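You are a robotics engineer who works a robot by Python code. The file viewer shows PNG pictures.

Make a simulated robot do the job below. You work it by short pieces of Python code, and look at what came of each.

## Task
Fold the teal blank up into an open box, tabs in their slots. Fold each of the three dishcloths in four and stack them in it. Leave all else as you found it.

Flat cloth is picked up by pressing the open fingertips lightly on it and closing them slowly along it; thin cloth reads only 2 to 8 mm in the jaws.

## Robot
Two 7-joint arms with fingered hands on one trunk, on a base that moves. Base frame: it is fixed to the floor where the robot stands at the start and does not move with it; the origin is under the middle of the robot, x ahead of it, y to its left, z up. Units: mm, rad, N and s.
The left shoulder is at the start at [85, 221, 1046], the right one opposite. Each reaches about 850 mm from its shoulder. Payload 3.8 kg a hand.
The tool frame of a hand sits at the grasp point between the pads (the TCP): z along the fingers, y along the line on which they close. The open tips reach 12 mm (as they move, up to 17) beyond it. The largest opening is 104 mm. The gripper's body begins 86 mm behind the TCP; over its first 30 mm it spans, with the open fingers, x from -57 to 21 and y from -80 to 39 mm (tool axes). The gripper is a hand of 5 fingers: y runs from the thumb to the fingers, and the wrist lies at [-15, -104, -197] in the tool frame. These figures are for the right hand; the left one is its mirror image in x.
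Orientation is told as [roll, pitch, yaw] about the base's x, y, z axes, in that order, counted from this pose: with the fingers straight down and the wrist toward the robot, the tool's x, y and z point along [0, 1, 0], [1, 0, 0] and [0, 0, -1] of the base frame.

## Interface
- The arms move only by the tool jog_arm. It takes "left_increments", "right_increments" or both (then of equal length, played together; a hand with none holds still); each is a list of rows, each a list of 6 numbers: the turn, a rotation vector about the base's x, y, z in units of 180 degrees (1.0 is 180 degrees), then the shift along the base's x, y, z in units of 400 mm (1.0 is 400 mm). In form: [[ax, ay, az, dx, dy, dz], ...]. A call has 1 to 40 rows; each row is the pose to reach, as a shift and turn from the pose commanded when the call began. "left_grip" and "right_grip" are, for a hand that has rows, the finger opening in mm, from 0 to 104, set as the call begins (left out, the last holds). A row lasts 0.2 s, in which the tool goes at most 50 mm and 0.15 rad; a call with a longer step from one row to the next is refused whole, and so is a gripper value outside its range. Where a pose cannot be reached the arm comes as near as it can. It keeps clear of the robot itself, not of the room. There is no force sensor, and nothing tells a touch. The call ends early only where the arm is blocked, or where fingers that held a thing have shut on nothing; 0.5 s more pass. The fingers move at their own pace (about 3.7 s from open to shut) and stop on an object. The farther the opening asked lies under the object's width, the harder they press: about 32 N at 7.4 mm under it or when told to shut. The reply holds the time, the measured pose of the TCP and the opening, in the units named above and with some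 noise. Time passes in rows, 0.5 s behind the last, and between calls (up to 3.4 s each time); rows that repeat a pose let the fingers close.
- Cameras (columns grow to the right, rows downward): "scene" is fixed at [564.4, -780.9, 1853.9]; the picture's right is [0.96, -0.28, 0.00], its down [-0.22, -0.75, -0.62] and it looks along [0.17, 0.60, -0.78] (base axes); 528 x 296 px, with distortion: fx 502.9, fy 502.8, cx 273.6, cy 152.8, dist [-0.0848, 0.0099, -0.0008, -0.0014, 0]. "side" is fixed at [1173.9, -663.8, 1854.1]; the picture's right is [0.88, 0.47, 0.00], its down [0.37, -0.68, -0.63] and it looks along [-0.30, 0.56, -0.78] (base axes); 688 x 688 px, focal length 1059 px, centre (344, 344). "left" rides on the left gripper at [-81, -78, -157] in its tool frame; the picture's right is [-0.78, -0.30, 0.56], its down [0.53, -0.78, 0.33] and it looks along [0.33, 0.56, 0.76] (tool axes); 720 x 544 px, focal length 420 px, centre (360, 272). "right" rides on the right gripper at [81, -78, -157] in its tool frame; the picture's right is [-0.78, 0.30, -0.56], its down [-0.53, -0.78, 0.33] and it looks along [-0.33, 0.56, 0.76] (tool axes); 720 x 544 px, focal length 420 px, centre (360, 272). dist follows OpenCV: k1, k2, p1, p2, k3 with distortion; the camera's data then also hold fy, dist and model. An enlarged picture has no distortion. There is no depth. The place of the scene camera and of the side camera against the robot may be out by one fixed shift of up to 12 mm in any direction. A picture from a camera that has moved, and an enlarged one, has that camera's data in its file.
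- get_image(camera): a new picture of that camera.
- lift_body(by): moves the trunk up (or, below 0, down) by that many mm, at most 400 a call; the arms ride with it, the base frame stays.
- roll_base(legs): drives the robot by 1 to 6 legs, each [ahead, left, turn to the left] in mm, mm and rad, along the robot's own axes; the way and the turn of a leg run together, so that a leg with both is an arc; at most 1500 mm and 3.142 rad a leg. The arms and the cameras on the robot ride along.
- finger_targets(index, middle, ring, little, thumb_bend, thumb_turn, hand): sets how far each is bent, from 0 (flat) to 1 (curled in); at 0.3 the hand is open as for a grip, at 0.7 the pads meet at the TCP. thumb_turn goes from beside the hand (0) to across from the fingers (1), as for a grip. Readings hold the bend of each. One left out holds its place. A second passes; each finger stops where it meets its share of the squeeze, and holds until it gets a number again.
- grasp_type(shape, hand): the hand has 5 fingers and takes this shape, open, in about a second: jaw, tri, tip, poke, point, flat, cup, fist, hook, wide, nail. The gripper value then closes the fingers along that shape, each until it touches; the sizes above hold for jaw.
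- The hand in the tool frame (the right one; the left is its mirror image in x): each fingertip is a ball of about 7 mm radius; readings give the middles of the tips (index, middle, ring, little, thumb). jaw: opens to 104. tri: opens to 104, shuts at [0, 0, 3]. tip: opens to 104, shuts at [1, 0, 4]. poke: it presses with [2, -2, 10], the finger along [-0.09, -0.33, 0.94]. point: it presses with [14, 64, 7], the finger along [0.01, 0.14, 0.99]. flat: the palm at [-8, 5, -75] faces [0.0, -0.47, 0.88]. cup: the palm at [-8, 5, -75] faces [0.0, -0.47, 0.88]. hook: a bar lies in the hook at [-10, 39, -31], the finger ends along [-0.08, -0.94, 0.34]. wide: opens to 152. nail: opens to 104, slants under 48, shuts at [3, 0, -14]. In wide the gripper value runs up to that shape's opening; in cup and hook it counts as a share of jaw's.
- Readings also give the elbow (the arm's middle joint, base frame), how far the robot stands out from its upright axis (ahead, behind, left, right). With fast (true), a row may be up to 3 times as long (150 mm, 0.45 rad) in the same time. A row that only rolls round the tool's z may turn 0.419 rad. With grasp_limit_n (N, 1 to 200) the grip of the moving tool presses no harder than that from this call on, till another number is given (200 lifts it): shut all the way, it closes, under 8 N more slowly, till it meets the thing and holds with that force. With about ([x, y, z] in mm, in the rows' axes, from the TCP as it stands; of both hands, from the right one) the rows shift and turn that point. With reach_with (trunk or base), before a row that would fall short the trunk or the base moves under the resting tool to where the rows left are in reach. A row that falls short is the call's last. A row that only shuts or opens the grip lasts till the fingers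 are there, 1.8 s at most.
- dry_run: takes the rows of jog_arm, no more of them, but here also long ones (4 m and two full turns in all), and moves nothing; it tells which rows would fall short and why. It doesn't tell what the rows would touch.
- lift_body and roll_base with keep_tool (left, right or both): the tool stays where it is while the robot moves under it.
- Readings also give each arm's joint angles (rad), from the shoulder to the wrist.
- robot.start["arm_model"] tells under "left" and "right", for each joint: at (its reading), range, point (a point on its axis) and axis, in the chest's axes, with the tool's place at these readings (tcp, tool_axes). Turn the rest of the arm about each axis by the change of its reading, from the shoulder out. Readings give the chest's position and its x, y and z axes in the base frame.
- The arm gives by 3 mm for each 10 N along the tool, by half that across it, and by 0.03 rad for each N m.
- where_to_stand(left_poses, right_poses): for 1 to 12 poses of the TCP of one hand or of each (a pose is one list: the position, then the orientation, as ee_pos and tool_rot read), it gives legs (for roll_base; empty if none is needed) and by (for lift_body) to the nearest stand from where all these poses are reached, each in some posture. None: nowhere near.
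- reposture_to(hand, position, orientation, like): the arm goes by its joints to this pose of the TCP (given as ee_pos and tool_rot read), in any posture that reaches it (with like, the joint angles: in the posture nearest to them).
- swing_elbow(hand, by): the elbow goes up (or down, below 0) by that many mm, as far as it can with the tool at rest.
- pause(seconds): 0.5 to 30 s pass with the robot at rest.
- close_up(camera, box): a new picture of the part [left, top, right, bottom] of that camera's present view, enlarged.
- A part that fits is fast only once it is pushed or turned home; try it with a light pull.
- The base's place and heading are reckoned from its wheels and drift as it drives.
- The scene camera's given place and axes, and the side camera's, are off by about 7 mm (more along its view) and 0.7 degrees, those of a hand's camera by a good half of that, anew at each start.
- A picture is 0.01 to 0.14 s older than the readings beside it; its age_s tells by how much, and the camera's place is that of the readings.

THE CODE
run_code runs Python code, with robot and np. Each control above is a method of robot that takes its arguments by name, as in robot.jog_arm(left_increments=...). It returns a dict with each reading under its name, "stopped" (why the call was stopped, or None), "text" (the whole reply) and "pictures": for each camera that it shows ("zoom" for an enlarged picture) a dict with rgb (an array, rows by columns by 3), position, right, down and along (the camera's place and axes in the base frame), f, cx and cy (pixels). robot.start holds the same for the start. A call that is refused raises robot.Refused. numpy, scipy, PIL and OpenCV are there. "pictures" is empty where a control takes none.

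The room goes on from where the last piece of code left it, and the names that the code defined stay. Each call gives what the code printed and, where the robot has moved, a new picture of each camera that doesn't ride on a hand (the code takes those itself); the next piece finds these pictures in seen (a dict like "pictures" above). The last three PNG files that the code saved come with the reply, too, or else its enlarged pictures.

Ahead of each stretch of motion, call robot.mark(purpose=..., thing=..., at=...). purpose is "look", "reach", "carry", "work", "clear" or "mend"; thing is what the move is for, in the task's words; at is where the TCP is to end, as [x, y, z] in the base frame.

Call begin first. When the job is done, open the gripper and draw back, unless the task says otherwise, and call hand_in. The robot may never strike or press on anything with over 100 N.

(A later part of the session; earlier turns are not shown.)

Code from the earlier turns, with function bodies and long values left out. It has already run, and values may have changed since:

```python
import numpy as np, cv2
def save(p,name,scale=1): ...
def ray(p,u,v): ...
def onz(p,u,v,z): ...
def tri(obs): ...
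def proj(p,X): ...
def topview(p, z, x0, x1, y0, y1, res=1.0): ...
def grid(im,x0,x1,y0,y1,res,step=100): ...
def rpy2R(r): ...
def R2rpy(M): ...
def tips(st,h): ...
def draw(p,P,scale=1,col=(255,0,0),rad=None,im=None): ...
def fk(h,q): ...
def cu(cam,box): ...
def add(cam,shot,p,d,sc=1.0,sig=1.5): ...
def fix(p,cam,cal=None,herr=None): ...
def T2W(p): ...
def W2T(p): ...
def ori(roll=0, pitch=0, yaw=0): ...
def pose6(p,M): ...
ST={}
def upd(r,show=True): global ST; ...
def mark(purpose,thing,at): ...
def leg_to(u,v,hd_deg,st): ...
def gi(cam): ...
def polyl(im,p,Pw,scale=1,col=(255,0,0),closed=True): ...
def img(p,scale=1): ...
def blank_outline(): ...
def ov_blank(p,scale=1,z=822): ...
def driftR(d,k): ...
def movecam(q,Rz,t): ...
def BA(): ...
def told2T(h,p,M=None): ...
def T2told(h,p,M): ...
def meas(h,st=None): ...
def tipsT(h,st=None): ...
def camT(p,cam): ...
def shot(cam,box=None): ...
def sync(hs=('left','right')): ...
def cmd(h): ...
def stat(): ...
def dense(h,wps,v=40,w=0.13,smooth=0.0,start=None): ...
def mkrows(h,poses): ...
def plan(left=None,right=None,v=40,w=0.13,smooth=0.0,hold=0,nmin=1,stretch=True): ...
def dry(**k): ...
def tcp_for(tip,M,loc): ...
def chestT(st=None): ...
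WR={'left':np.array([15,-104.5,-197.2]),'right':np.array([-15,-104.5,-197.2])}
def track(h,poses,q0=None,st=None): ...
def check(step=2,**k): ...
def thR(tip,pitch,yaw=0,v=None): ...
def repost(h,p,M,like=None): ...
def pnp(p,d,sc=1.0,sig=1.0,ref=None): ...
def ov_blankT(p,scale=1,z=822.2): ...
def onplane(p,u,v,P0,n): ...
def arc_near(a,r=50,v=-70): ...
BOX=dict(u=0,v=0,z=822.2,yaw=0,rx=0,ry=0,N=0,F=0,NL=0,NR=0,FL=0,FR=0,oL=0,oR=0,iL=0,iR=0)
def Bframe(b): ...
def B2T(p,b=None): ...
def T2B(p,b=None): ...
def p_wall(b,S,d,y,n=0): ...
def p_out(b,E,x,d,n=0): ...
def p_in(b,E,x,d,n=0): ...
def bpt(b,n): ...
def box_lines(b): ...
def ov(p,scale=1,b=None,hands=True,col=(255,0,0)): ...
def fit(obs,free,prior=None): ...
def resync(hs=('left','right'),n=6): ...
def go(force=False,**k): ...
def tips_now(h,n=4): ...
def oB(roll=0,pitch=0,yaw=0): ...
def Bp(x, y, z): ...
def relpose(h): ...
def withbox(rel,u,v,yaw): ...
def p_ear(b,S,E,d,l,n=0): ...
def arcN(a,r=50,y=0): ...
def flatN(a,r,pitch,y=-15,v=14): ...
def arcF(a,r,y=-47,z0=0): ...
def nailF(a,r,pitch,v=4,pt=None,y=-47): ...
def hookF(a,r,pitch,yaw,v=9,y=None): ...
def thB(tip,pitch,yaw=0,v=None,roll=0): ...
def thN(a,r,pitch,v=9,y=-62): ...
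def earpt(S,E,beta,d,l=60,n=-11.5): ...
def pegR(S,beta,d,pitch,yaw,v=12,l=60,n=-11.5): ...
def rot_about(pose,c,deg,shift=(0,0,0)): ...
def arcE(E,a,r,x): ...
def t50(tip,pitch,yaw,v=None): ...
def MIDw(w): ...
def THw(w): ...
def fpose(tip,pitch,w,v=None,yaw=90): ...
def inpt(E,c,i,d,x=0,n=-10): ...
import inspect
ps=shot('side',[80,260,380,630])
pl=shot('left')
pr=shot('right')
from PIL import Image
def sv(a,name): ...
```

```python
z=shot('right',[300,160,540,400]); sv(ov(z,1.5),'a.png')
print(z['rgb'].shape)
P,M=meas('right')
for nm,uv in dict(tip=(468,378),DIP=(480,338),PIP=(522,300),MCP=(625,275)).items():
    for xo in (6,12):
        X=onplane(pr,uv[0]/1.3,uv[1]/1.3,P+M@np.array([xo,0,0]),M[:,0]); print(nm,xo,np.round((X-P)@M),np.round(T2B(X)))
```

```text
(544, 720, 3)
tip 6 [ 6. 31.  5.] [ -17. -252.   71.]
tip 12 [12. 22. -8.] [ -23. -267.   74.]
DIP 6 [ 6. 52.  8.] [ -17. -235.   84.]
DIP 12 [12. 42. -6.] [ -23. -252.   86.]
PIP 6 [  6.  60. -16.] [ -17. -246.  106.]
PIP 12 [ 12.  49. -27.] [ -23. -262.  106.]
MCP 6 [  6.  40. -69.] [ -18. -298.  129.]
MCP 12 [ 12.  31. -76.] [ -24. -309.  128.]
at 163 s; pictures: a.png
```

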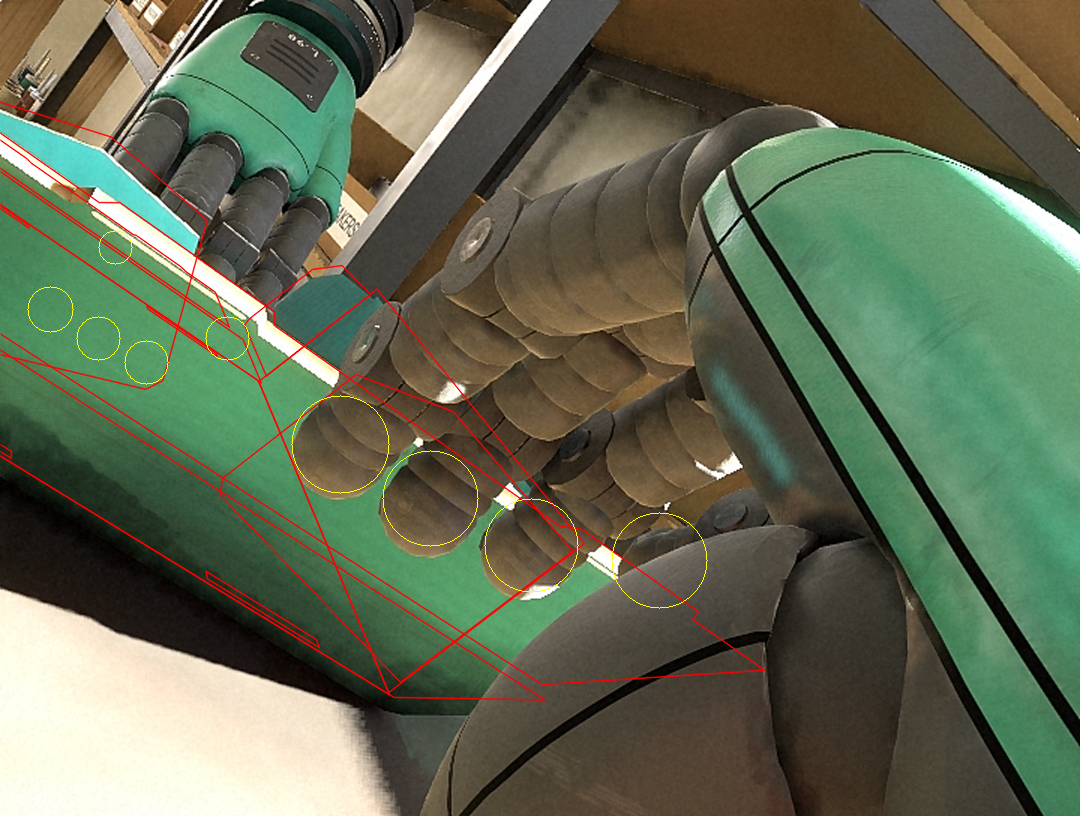

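```python
BOX['N']=71;BOX['F']=73
wp=[fpose(Bp(0,-244,63),-45,55,12),fpose(inpt('R',45,8,48,n=-14),-45,60,16),fpose(inpt('R',55,15,48,n=-14),-45,60,18),fpose(inpt('R',72,26,47,n=-12),-45,60,18),fpose(inpt('R',82,35,46,n=-11),-43,60,14),fpose(inpt('R',90,48,46),-40,60,12)]
mark('work','teal blank: right end wall',wp[-1][0])
go(right=wp,rg=60,smooth=0.6)
ps=shot('side',[80,260,380,630]); pl=shot('left'); pr=shot('right')
BOX.update(oR=90,iR=48,FR=90,NR=90)
sv(ov(ps,1.6),'a.png'); sv(ov(pl,1.3),'b.png'); sv(ov(pr,1.3),'c.png')
```

```text
left T [-59.7  37.1 813.8] [   0.6   -1.2 -101.2] lag [ 0.5 -2.2 11.7] [-1.3 -0.3 -0. ] w 151.0 wide [0.14, 0.16, 0.13, 0.0, 0.0, 1.0] q [0.93, 0.61, -1.01, 1.56, 1.55, -1.26, -1.08] elb [-279.  346. 1010.]
right T [ -74.1 -168.3  909.3] [  0.1 -39.9  88. ] lag [-0.2 -1.2  0.6] [-0.1  0.1 -0.2] w 60.8 jaw [0.47, 0.46, 0.47, 0.47, 0.47, 1.0] q [0.84, 1.07, -0.98, 1.6, -0.55, 1.09, 1.51] elb [-364. -487. 1061.]
t 166.1 base T [-523.5  -19. ] -0.7 chest [-519.8  -20.5 1175.5] bow 6.6 [-247.0, 210.0]
at 166 s; pictures: scene, side, a.png, b.png, c.png
```

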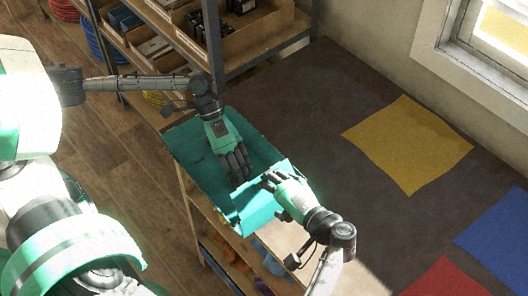

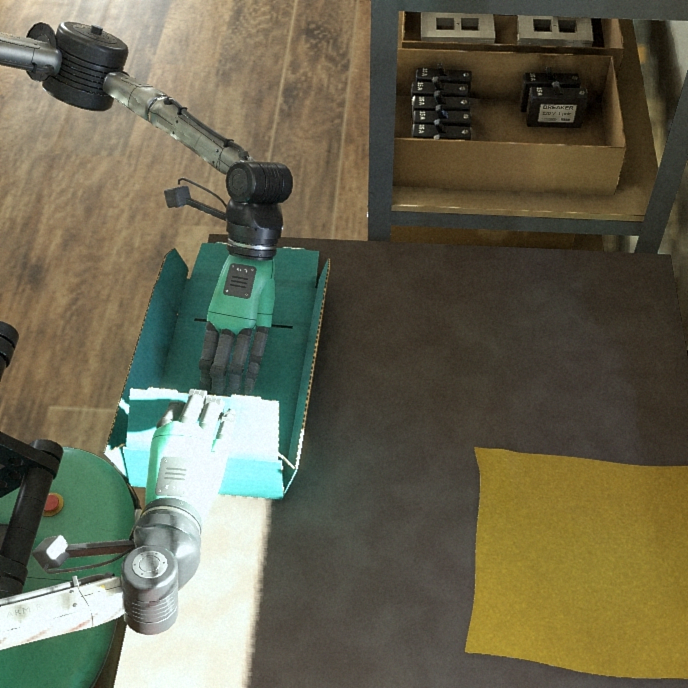

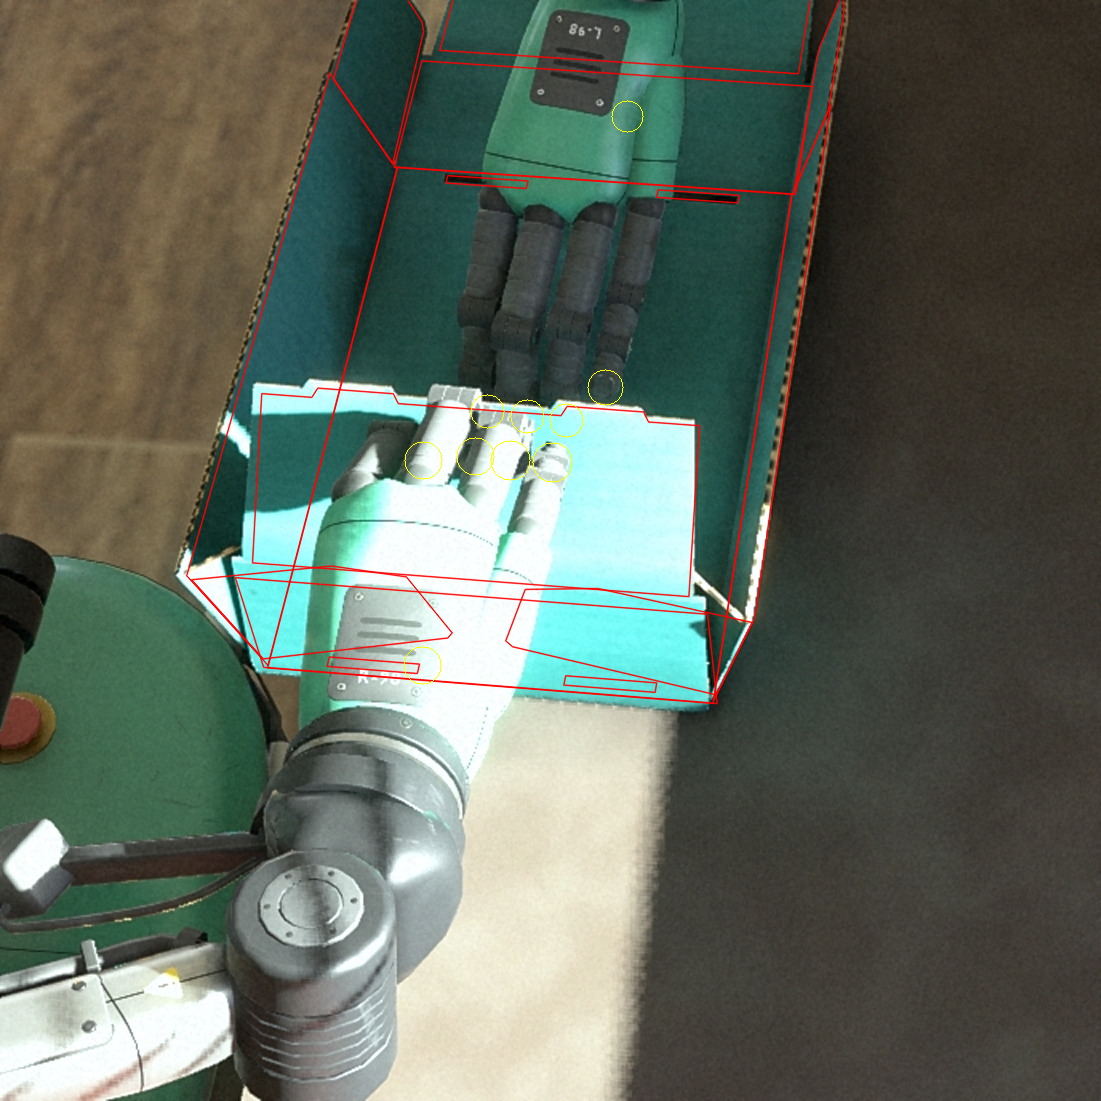

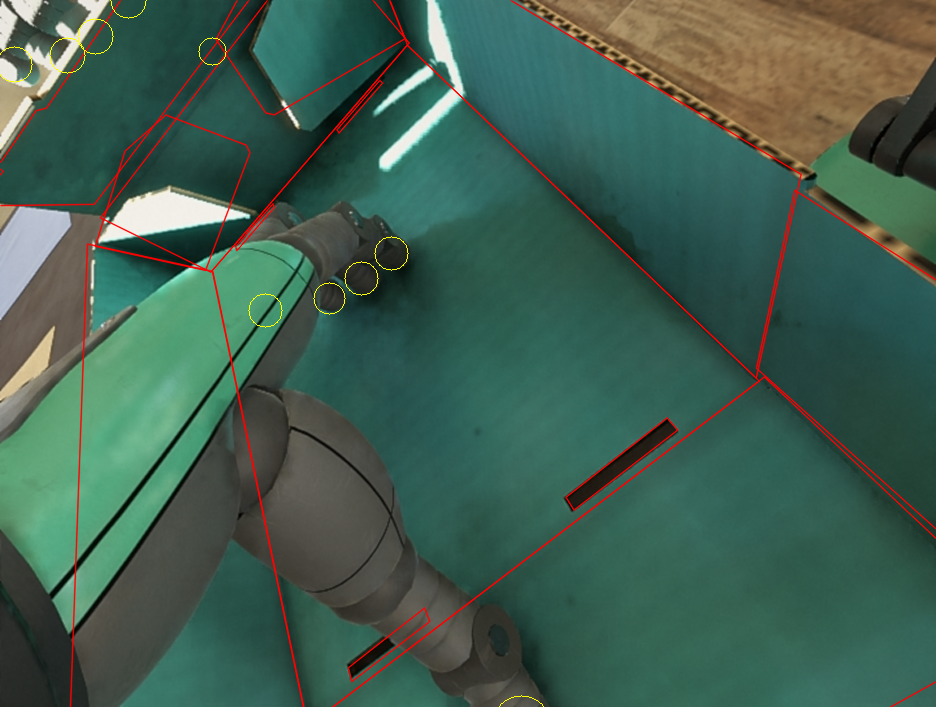

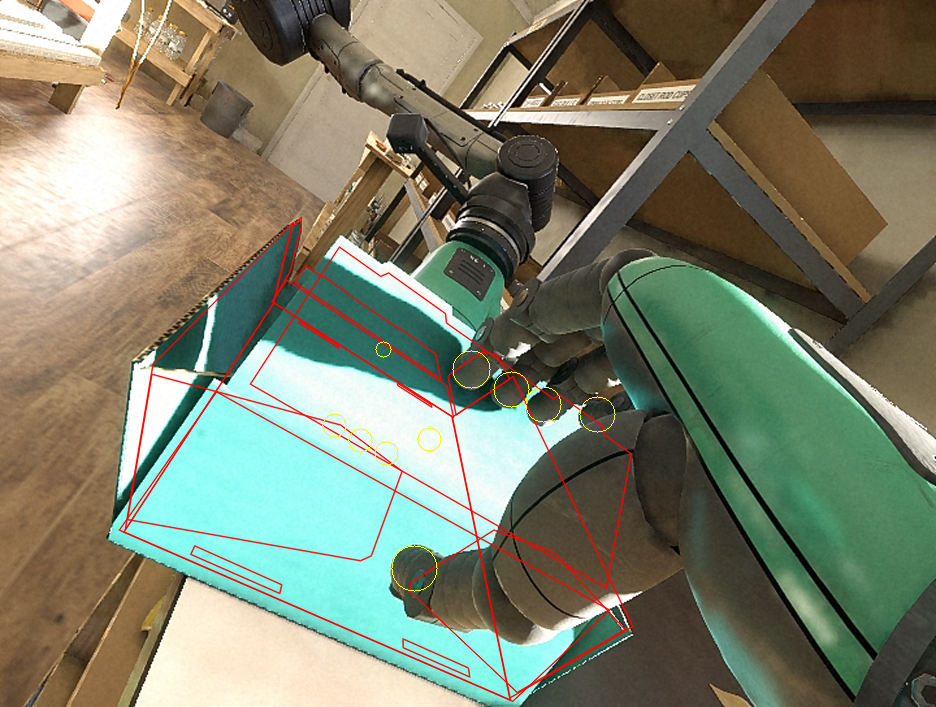

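```python
fit([(ps,1.6,{'innerNR':(253,384),'innerFR':(697,421),'outerNR':(232,557),'outerFR':(706,599),'wallNR':(180,574),'wallFR':(748,618),'slotONL':(446,177),'slotOFL':(738,200)}),
 (pl,1.3,{'earANR':(252,50),'earBNR':(298,128),'earCFR':(170,187),'earAFR':(253,213),'wallFR':(95,246),'wallNL':(808,180),'slotONL':(673,426),'slotINL':(570,505)})],['oR','iR','N','F','NR','FR','u','v'])
for n in ['earANR','earCNR','earBNR','earAFR','earCFR','earBFR','outerNR','innerNR']: print(n,bpt(BOX,n).round())
sv(ov(ps,1.6),'a.png'); sv(ov(pl,1.3),'b.png')
```

```text
{'oR': 94.8, 'iR': 32.1, 'N': 69.0, 'F': 90.3, 'NR': 119.8, 'FR': 126.8, 'u': -58.9, 'v': -39.8} rms 5.23 [('wallFR', np.float64(16.9)), ('earAFR', np.float64(17.8)), ('wallFR', np.float64(15.9))]
earANR [-36. -84.  68.]
earCNR [-60. -96.  72.]
earBNR [-22. -84.  32.]
earAFR [ 20. -76.  45.]
earCFR [ 40. -91.  57.]
earBFR [ 20. -76.   7.]
outerNR [ -88. -121.   65.]
innerNR [-81. -81. 119.]
at 166 s; pictures: a.png, b.png
```

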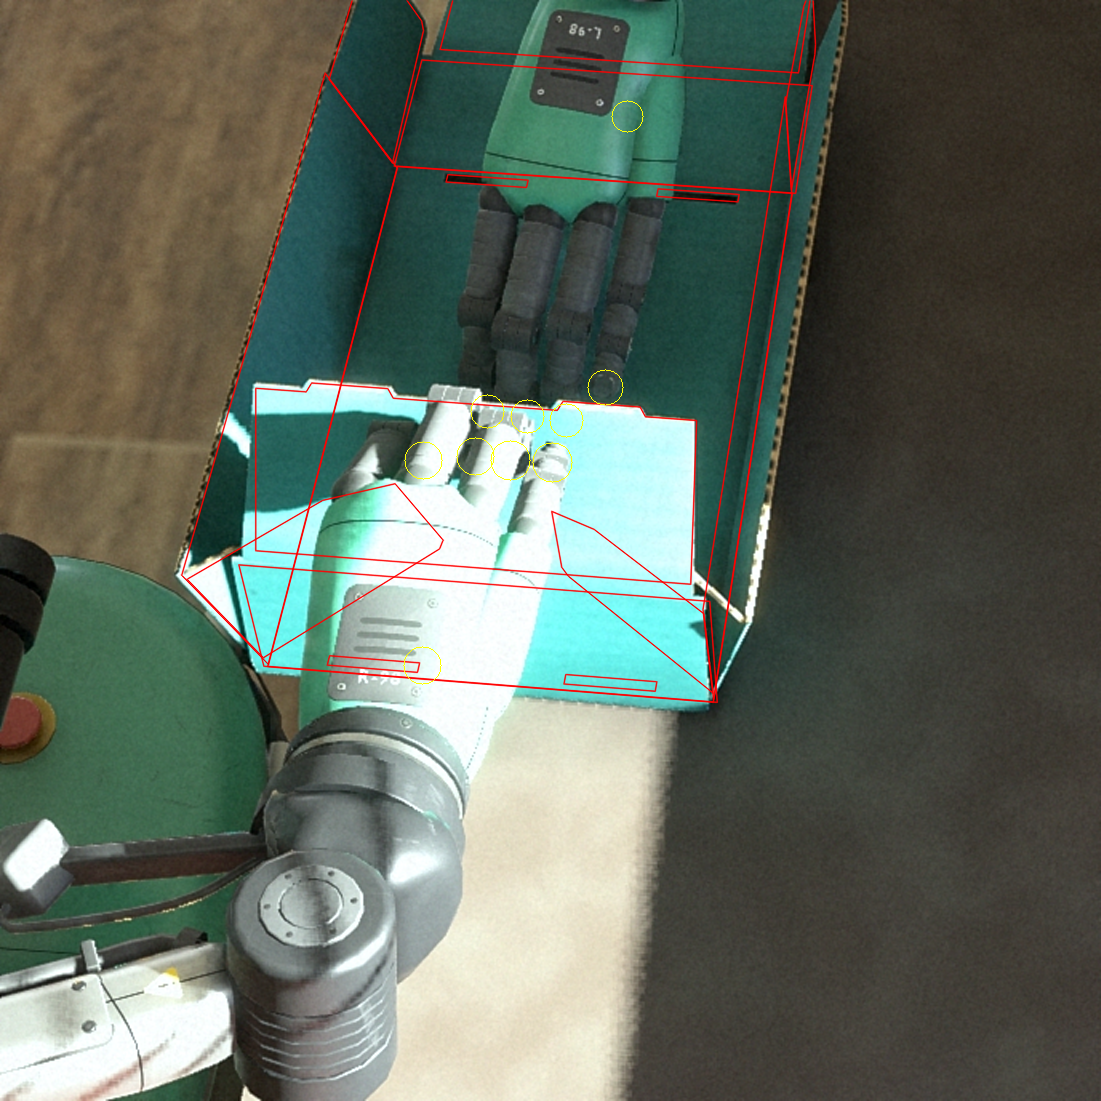

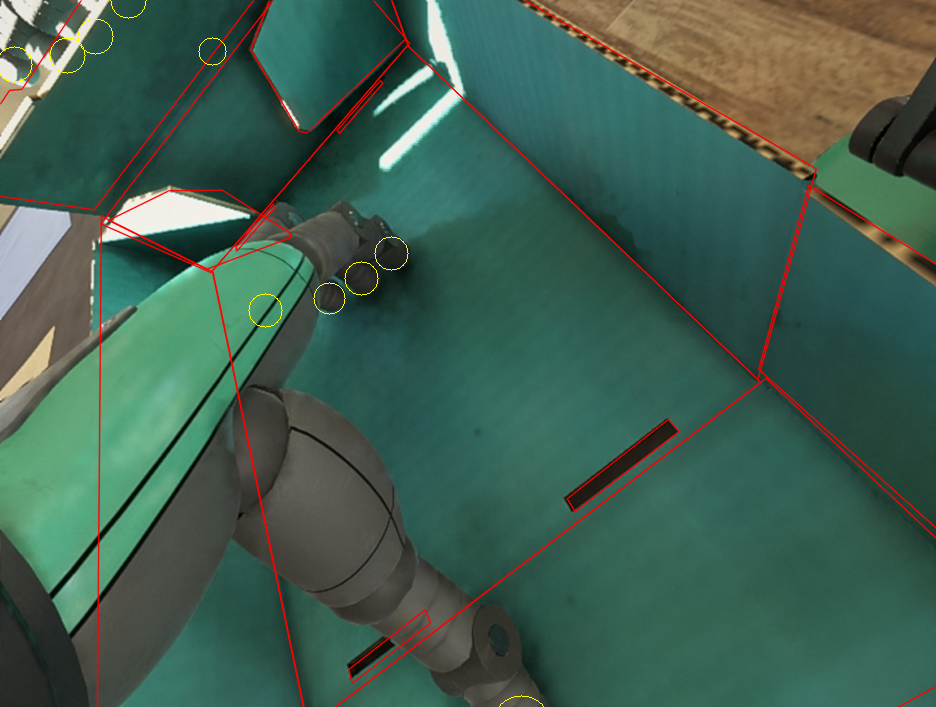

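```python
BOX.update(N=70,F=74,FR=135,u=-58.9,v=-40)
wp=[fpose(inpt('R',97,42,51),-39,60,10),fpose(inpt('R',95,58,54),-36,60,10),fpose(inpt('R',89,76,53),-33,60,9),fpose(inpt('R',80,88,51),-31,60,7)]
for P,M,_ in wp: print(np.round(T2B(P+M@MIDw(60))),np.round(T2B(P+M@THw(60))))
mark('work','teal blank: right inner wall',wp[-1][0])
go(right=wp,smooth=0.6)
ps=shot('side',[80,260,380,630]); pl=shot('left'); pr=shot('right')
BOX.update(oR=84,iR=84,FR=90,NR=90)
sv(ov(ps,1.6),'a.png'); sv(ov(pl,1.3),'b.png'); sv(ov(pr,1.3),'c.png')
```

```text
[  0. -84. 109.] [ -11. -142.   63.]
[  0. -74. 101.] [ -11. -134.   59.]
[  0. -75.  91.] [ -11. -138.   52.]
[ -0. -86.  88.] [ -11. -150.   51.]
left T [-60.2  36.6 813.8] [   0.6   -1.4 -101.1] lag [ 0.  -2.8 11.7] [-1.5 -0.3  0.1] w 151.0 wide [0.14, 0.16, 0.13, 0.0, 0.0, 1.0] q [0.93, 0.61, -1.01, 1.56, 1.55, -1.26, -1.08] elb [-280.  346. 1009.]
right T [ -74.6 -158.7  896. ] [ -0.3 -31.   88.2] lag [-0.9  0.4  1.6] [-0.  -0.2 -0.2] w 60.8 jaw [0.47, 0.45, 0.47, 0.47, 0.47, 1.0] q [0.92, 1.07, -1.05, 1.66, -0.72, 1.02, 1.64] elb [-357. -487. 1069.]
t 167.7 base T [-523.5  -19. ] -0.7 chest [-520.2  -20.3 1175.5] bow 6.5 [-247.0, 210.0]
at 168 s; pictures: scene, side, a.png, b.png, c.png
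```

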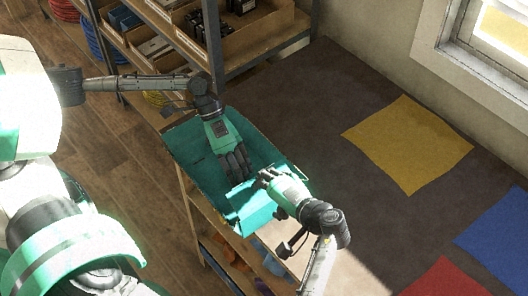

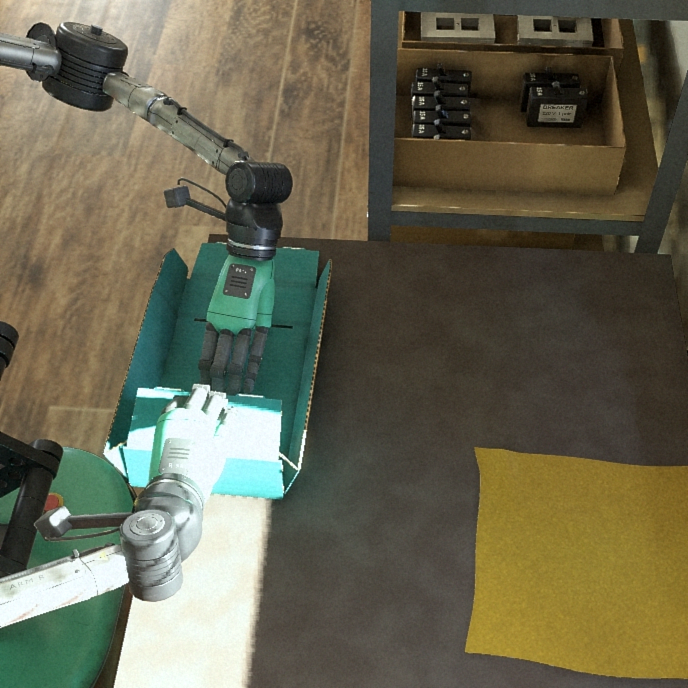

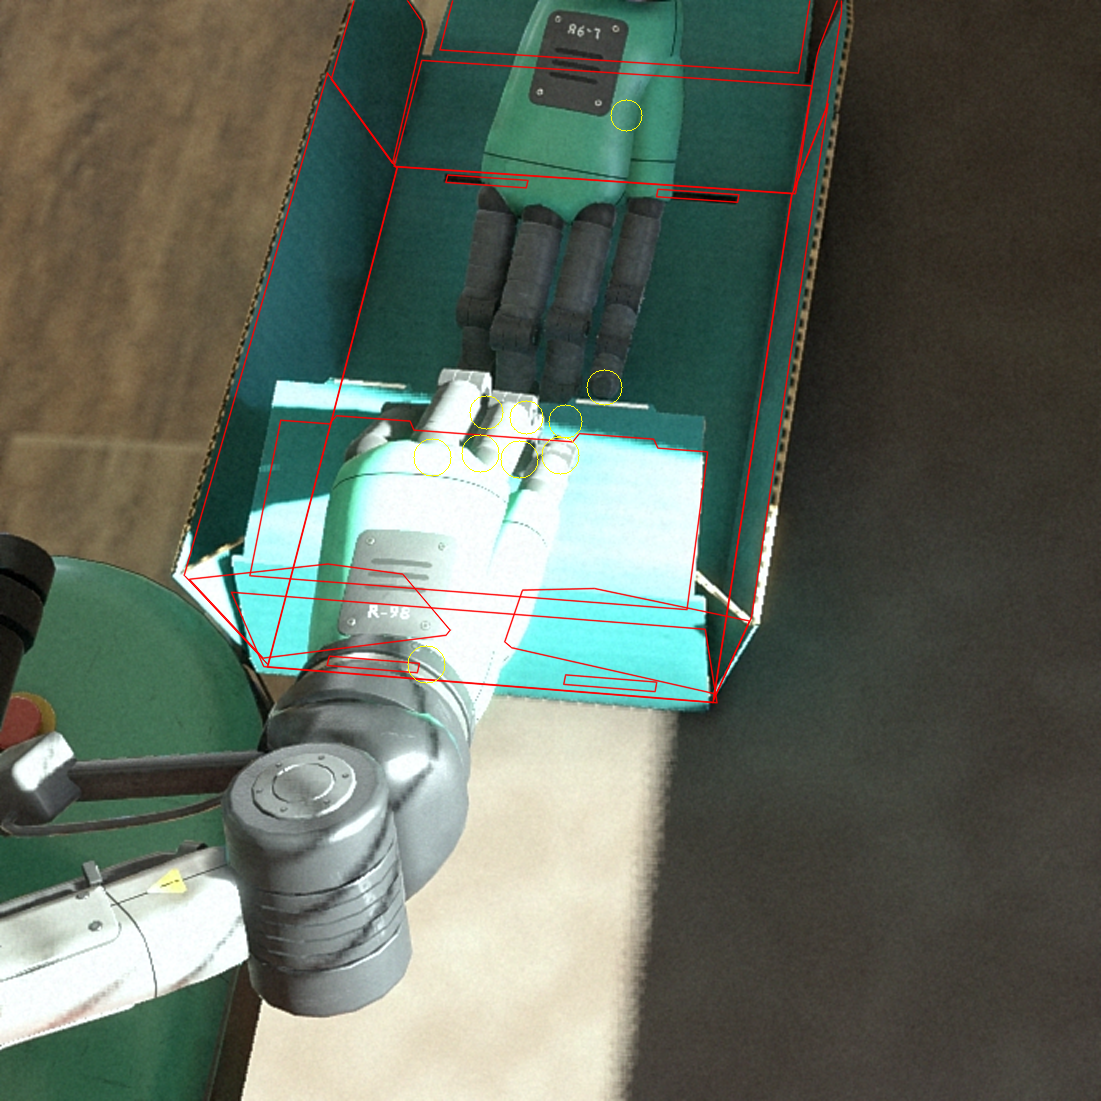

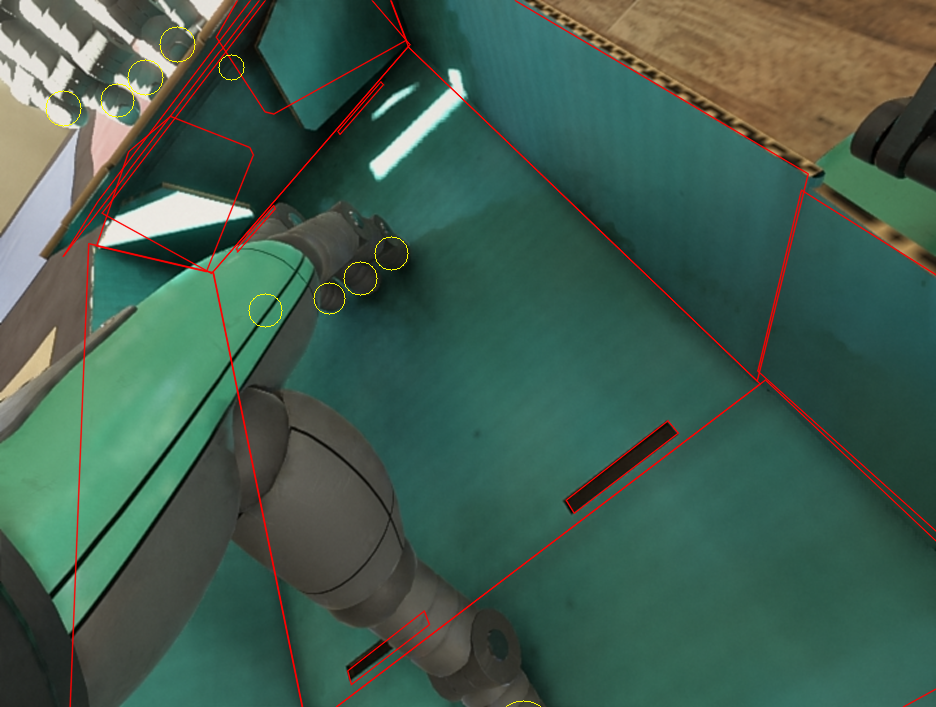

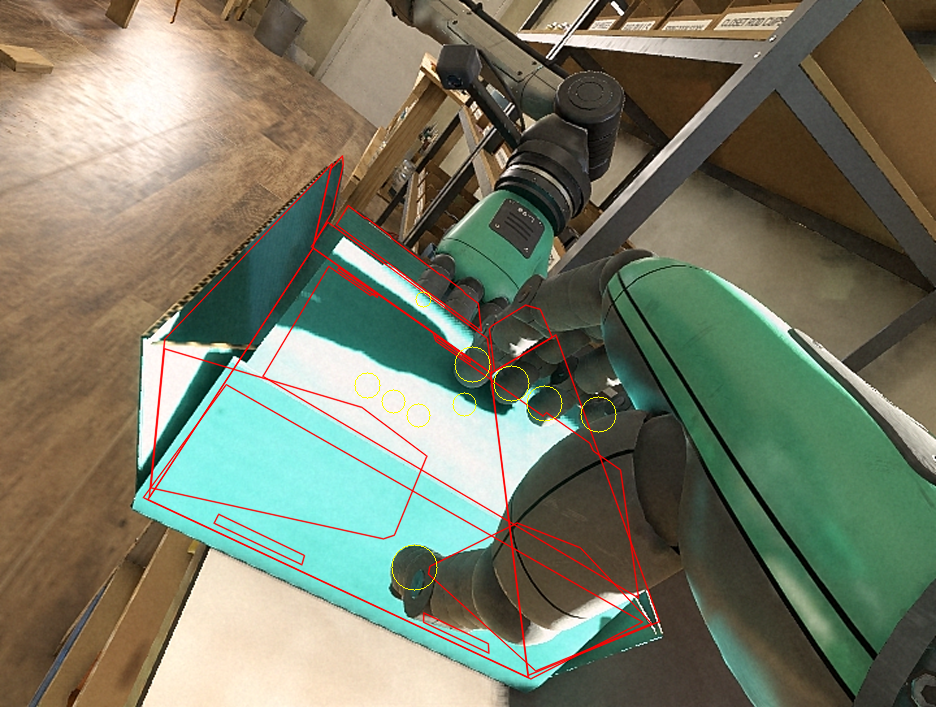

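```python
print(np.array(ST['left_fingertips']))
wp=[fpose(Bp(0,-86,80),-31,60,6),fpose(Bp(0,-90,73),-31,60,5)]
mark('work','teal blank: right inner wall',wp[-1][0])
go(right=wp,smooth=0.6)
ps=shot('side',[80,260,380,630]); pl=shot('left'); pr=shot('right')
BOX.update(oR=94,iR=90,FR=130,NR=120)
sv(ov(ps,1.6),'a.png'); sv(ov(pl,1.3),'b.png'); sv(ov(pr,1.3),'c.png')
```

```text
[[ -5.2  83.5 -13.2]
 [ 11.9  82.5 -14.2]
 [ 28.6  82.3 -16.6]
 [ 44.9  77.  -37. ]
 [ -0.4 -83.9 -15.9]]
left T [-60.1  37.  813.8] [   0.7   -1.2 -101.1] lag [ 0.1 -2.4 11.7] [-1.3 -0.4  0.1] w 151.0 wide [0.14, 0.16, 0.13, 0.0, 0.0, 1.0] q [0.93, 0.61, -1.01, 1.56, 1.55, -1.26, -1.08] elb [-280.  346. 1009.]
right T [ -74.2 -161.9  885.9] [ -0.6 -31.8  88.5] lag [-0.3  1.6  6.2] [ 0.8 -0.5 -0.1] w 62.0 jaw [0.46, 0.44, 0.47, 0.47, 0.47, 1.0] q [0.9, 1.06, -1.05, 1.63, -0.71, 1.03, 1.6] elb [-357. -485. 1064.]
t 168.8 base T [-523.5  -19. ] -0.7 chest [-521.   -19.9 1175.7] bow 6.5 [-247.0, 210.0]
at 169 s; pictures: scene, side, a.png, b.png, c.png
```

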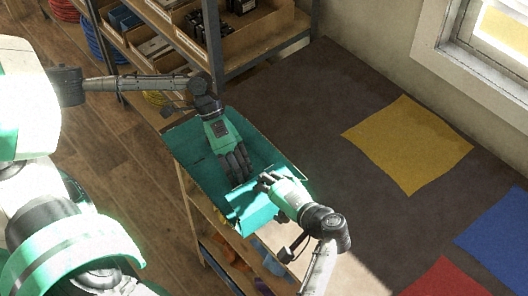

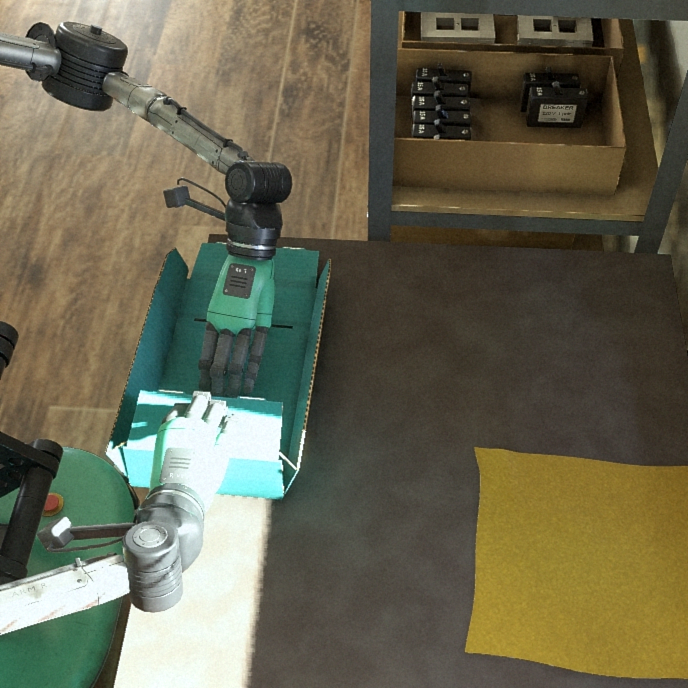

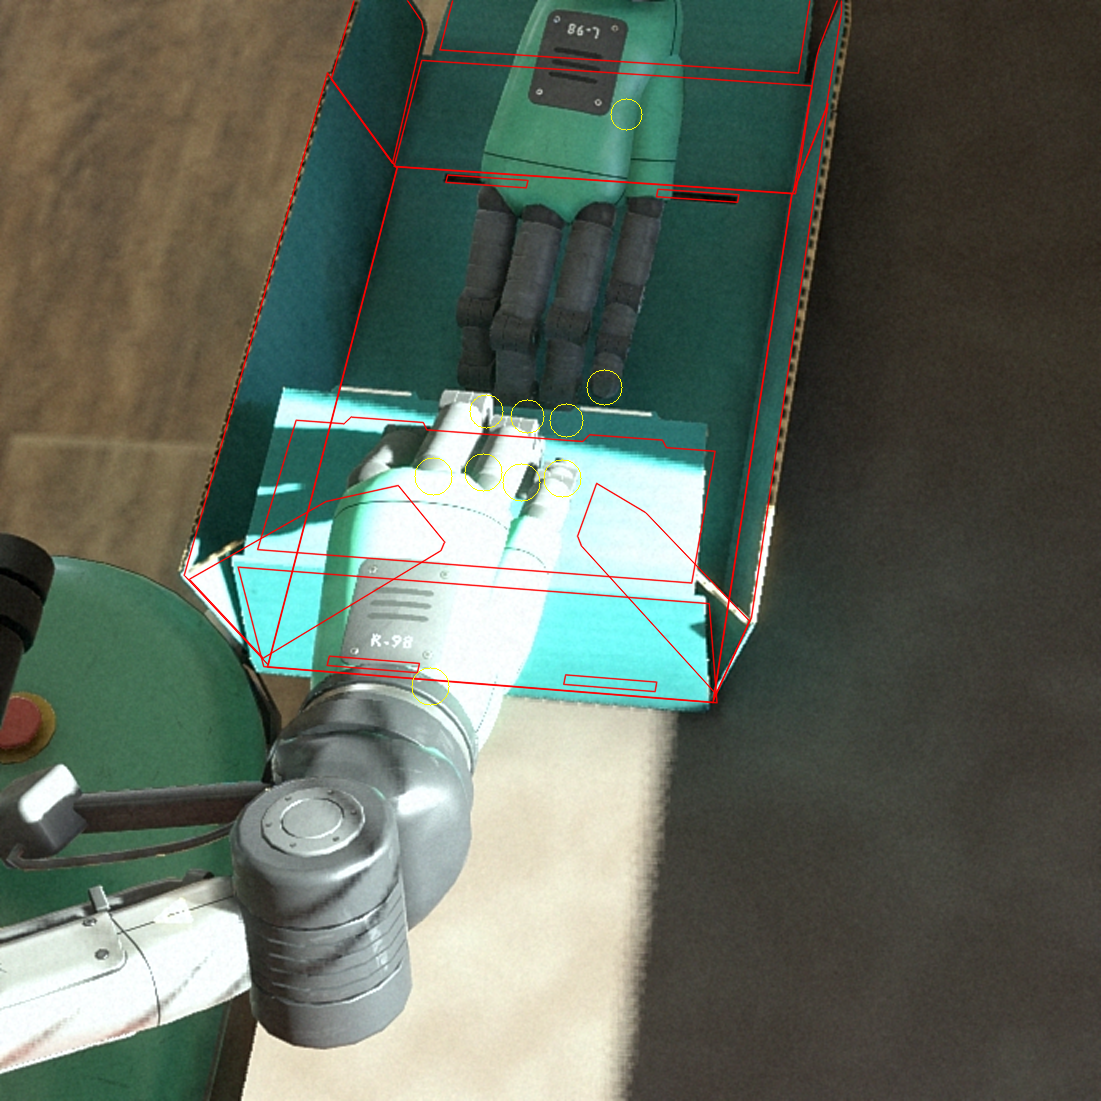

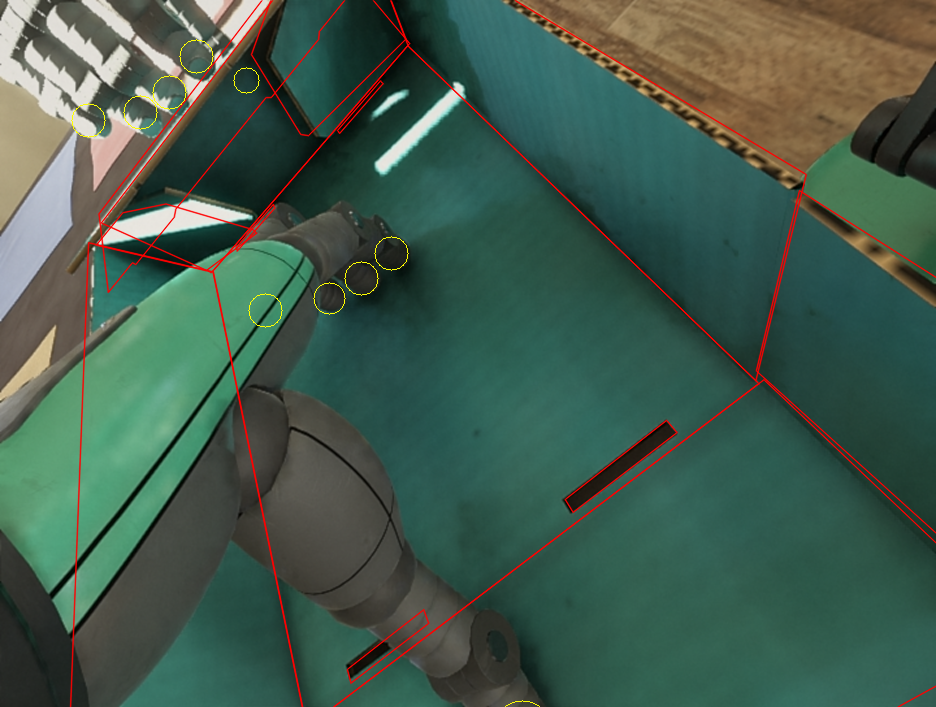

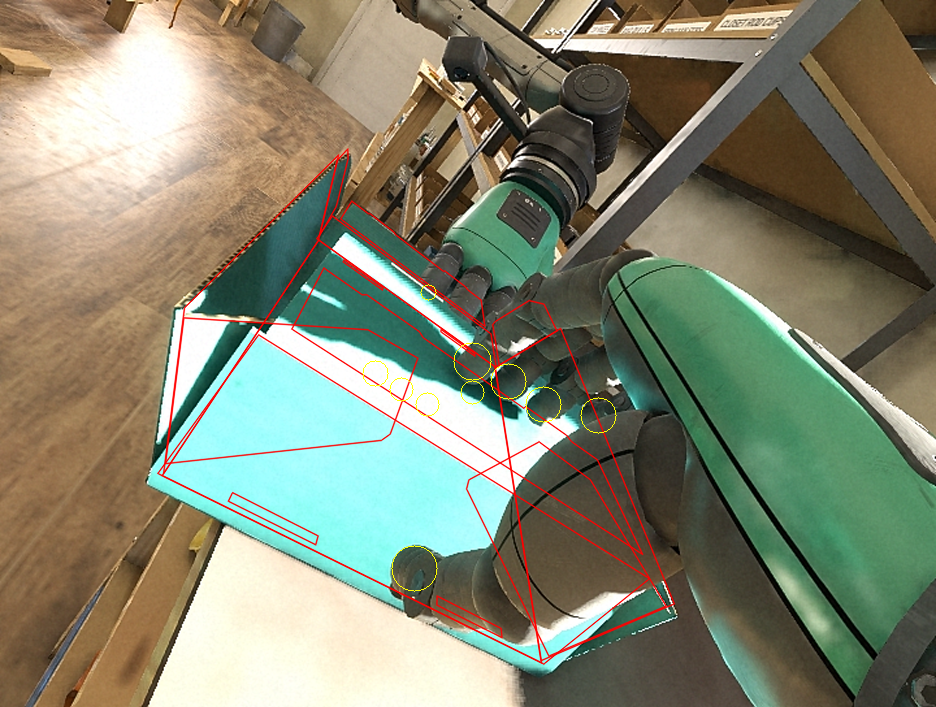

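```python
r=robot.grasp_type(shape='wide',hand='right'); upd(r)
tr=tips_now('right'); print(tr.round(1))
P,M=meas('right')
for t in tr: print(np.round(T2B(P+M@t),1))
ps=shot('side',[80,260,380,630]); pl=shot('left'); pr=shot('right')
BOX.update(oR=92,iR=50,FR=120,NR=115)
sv(ov(ps,1.6),'a.png'); sv(ov(pl,1.3),'b.png'); sv(ov(pr,1.3),'c.png')
```

```text
left T [-59.8  36.8 814.2] [   0.7   -1.4 -101. ] lag [ 0.5 -2.5 12.1] [-1.5 -0.4  0.2] w 150.8 wide [0.14, 0.16, 0.13, 0.0, 0.0, 1.0] q [0.93, 0.62, -1.01, 1.56, 1.55, -1.26, -1.08] elb [-280.  346. 1009.]
right T [ -73.9 -163.1  879.7] [ -0.2 -30.9  88.2] lag [-0.   0.3  0. ] [-0.1 -0.1 -0.1] w 150.8 wide [0.15, 0.17, 0.16, 0.09, 0.0, 1.0] q [0.9, 1.06, -1.05, 1.62, -0.72, 1.02, 1.6] elb [-357. -485. 1064.]
t 169.7 base T [-523.5  -19. ] -0.7 chest [-520.   -20.  1175.4] bow 6.5 [-247.0, 210.0]
[[  5.9  81.3 -13.6]
 [-11.1  82.3 -12.7]
 [-27.   80.2 -13.7]
 [-43.7  72.8 -31.8]
 [ -0.8 -82.8 -14.2]]
[-17.2 -60.7 110.9]
[ -0.1 -59.4 110.7]
[ 15.7 -61.8 110.5]
[ 32.4 -77.5 122.3]
[ -10.6 -201.9   27.2]
at 170 s; pictures: scene, side, a.png, b.png, c.png
```

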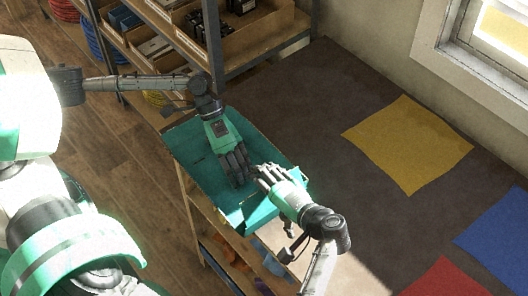

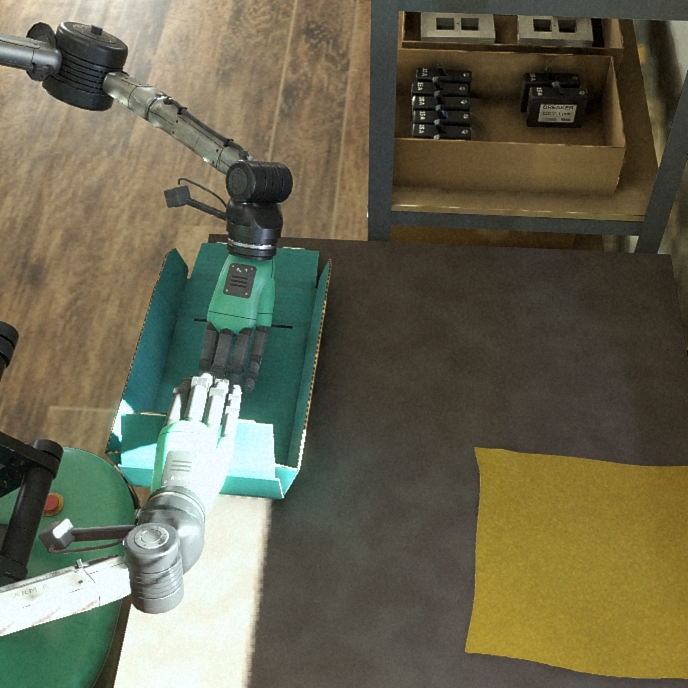

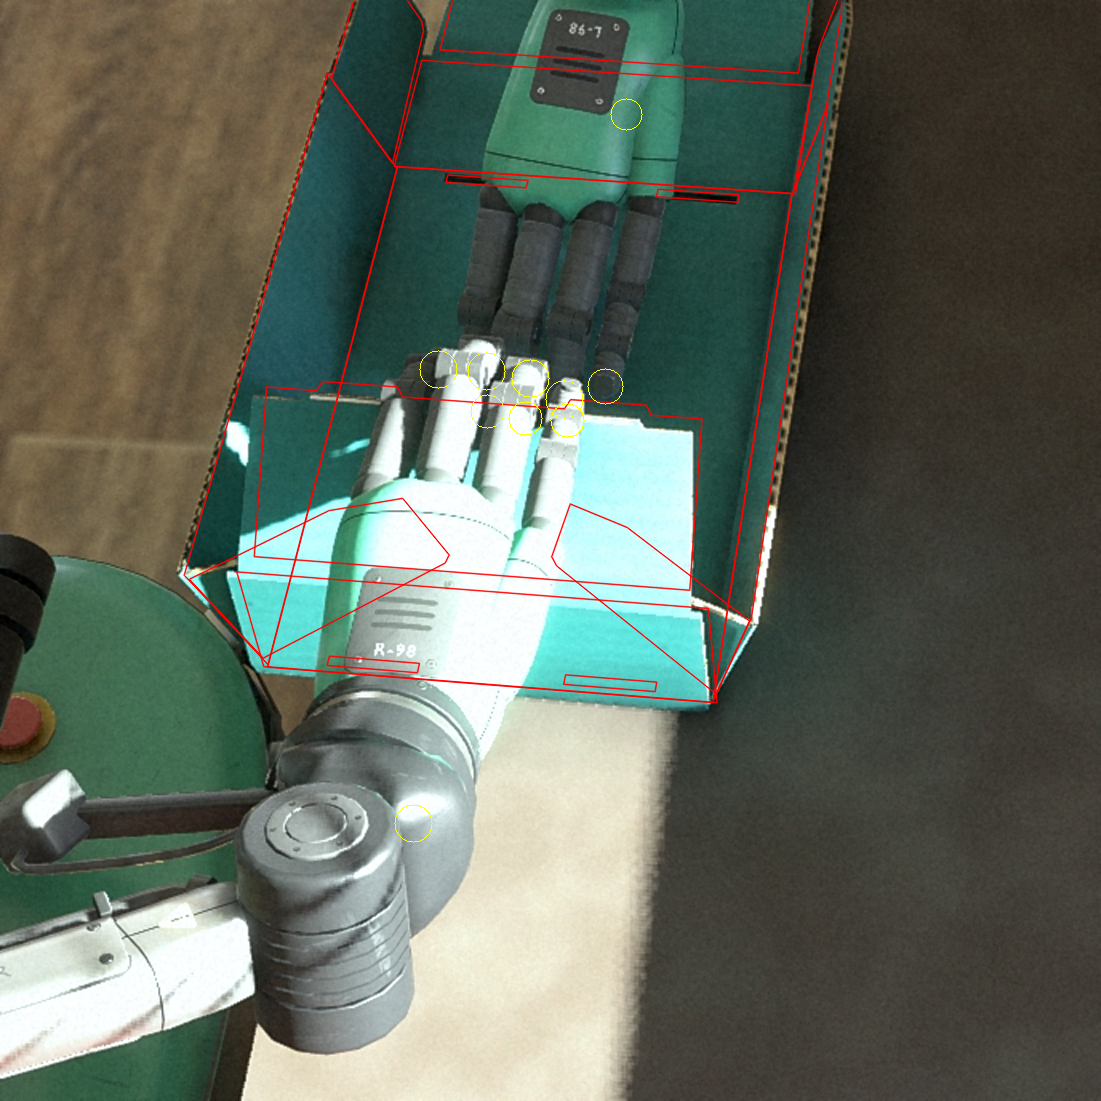

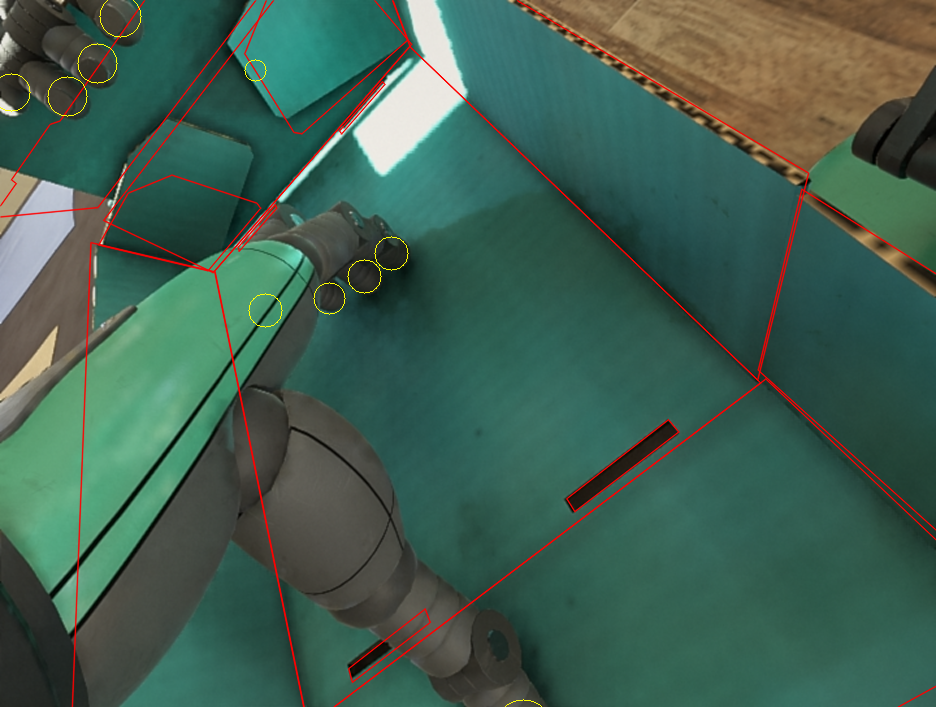

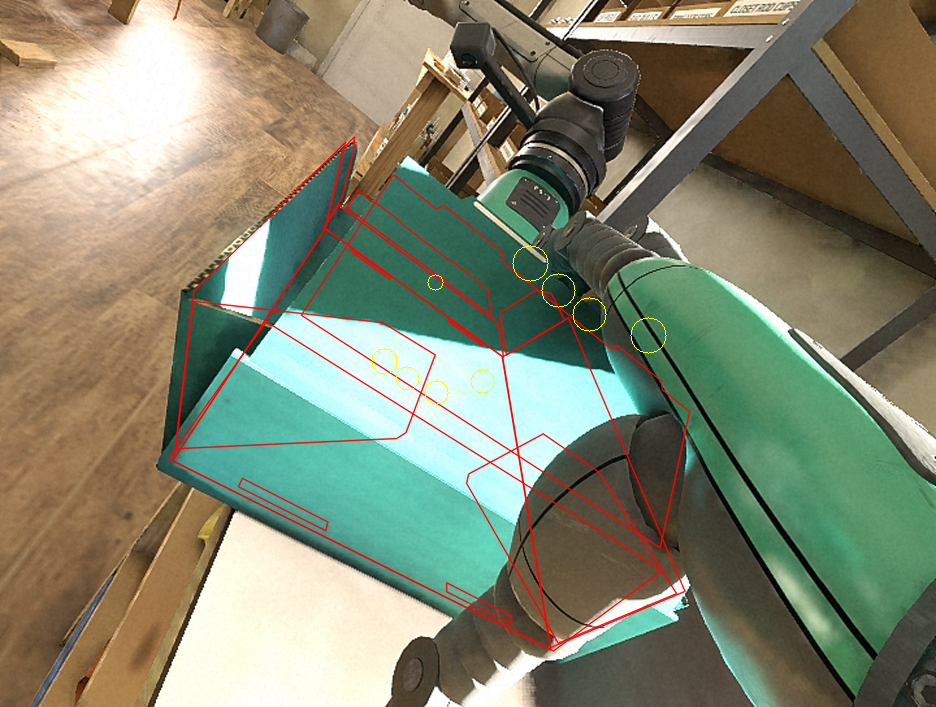

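```python
fit([(ps,1.6,{'innerNR':(252,398),'innerFR':(693,432),'outerNR':(226,572),'outerFR':(703,612),'wallNR':(180,574),'wallFR':(753,624)}),
 (pl,1.3,{'earANR':(228,45),'earBNR':(278,116),'earCFR':(170,119),'earAFR':(252,147),'wallFR':(95,246),'wallNL':(803,184)}),
 (pr,1.3,{'innerNR':(408,157),'outerNR':(234,350)})],['oR','iR','N','F','NR','FR'])
for n in ['earANR','earCNR','earBNR','earAFR','earCFR','earBFR','outerNR','innerNR']: print(n,bpt(BOX,n).round())
P,M=meas('right'); E=Bp(0,*bpt(BOX,'innerNR')[1:]); print('edge in tool',((E-P)@M).round(1))
sv(ov(ps,1.6),'a.png'); sv(ov(pl,1.3),'b.png'); z=shot('right',[280,100,520,300]); sv(ov(z,1.3),'c.png')
```

```text
{'oR': 89.0, 'iR': 40.3, 'N': 69.3, 'F': 87.1, 'NR': 103.6, 'FR': 107.5} rms 6.62 [('outerNR', np.float64(2.8)), ('wallFR', np.float64(15.6)), ('earBNR', np.float64(3.2)), ('earCFR', np.float64(20.3)), ('earAFR', np.float64(14.4)), ('wallFR', np.float64(13.5)), ('wallNL', np.float64(2.6)), ('outerNR', np.float64(12.4))]
earANR [ -27. -106.   71.]
earCNR [ -54. -111.   73.]
earBNR [ -14. -106.   35.]
earAFR [  10. -100.   49.]
earCFR [  34. -108.   60.]
earBFR [   8. -100.   11.]
outerNR [ -88. -128.   65.]
innerNR [-81. -86. 117.]
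edge in tool [-11.3  63.  -32. ]
at 170 s; pictures: a.png, b.png, c.png
```

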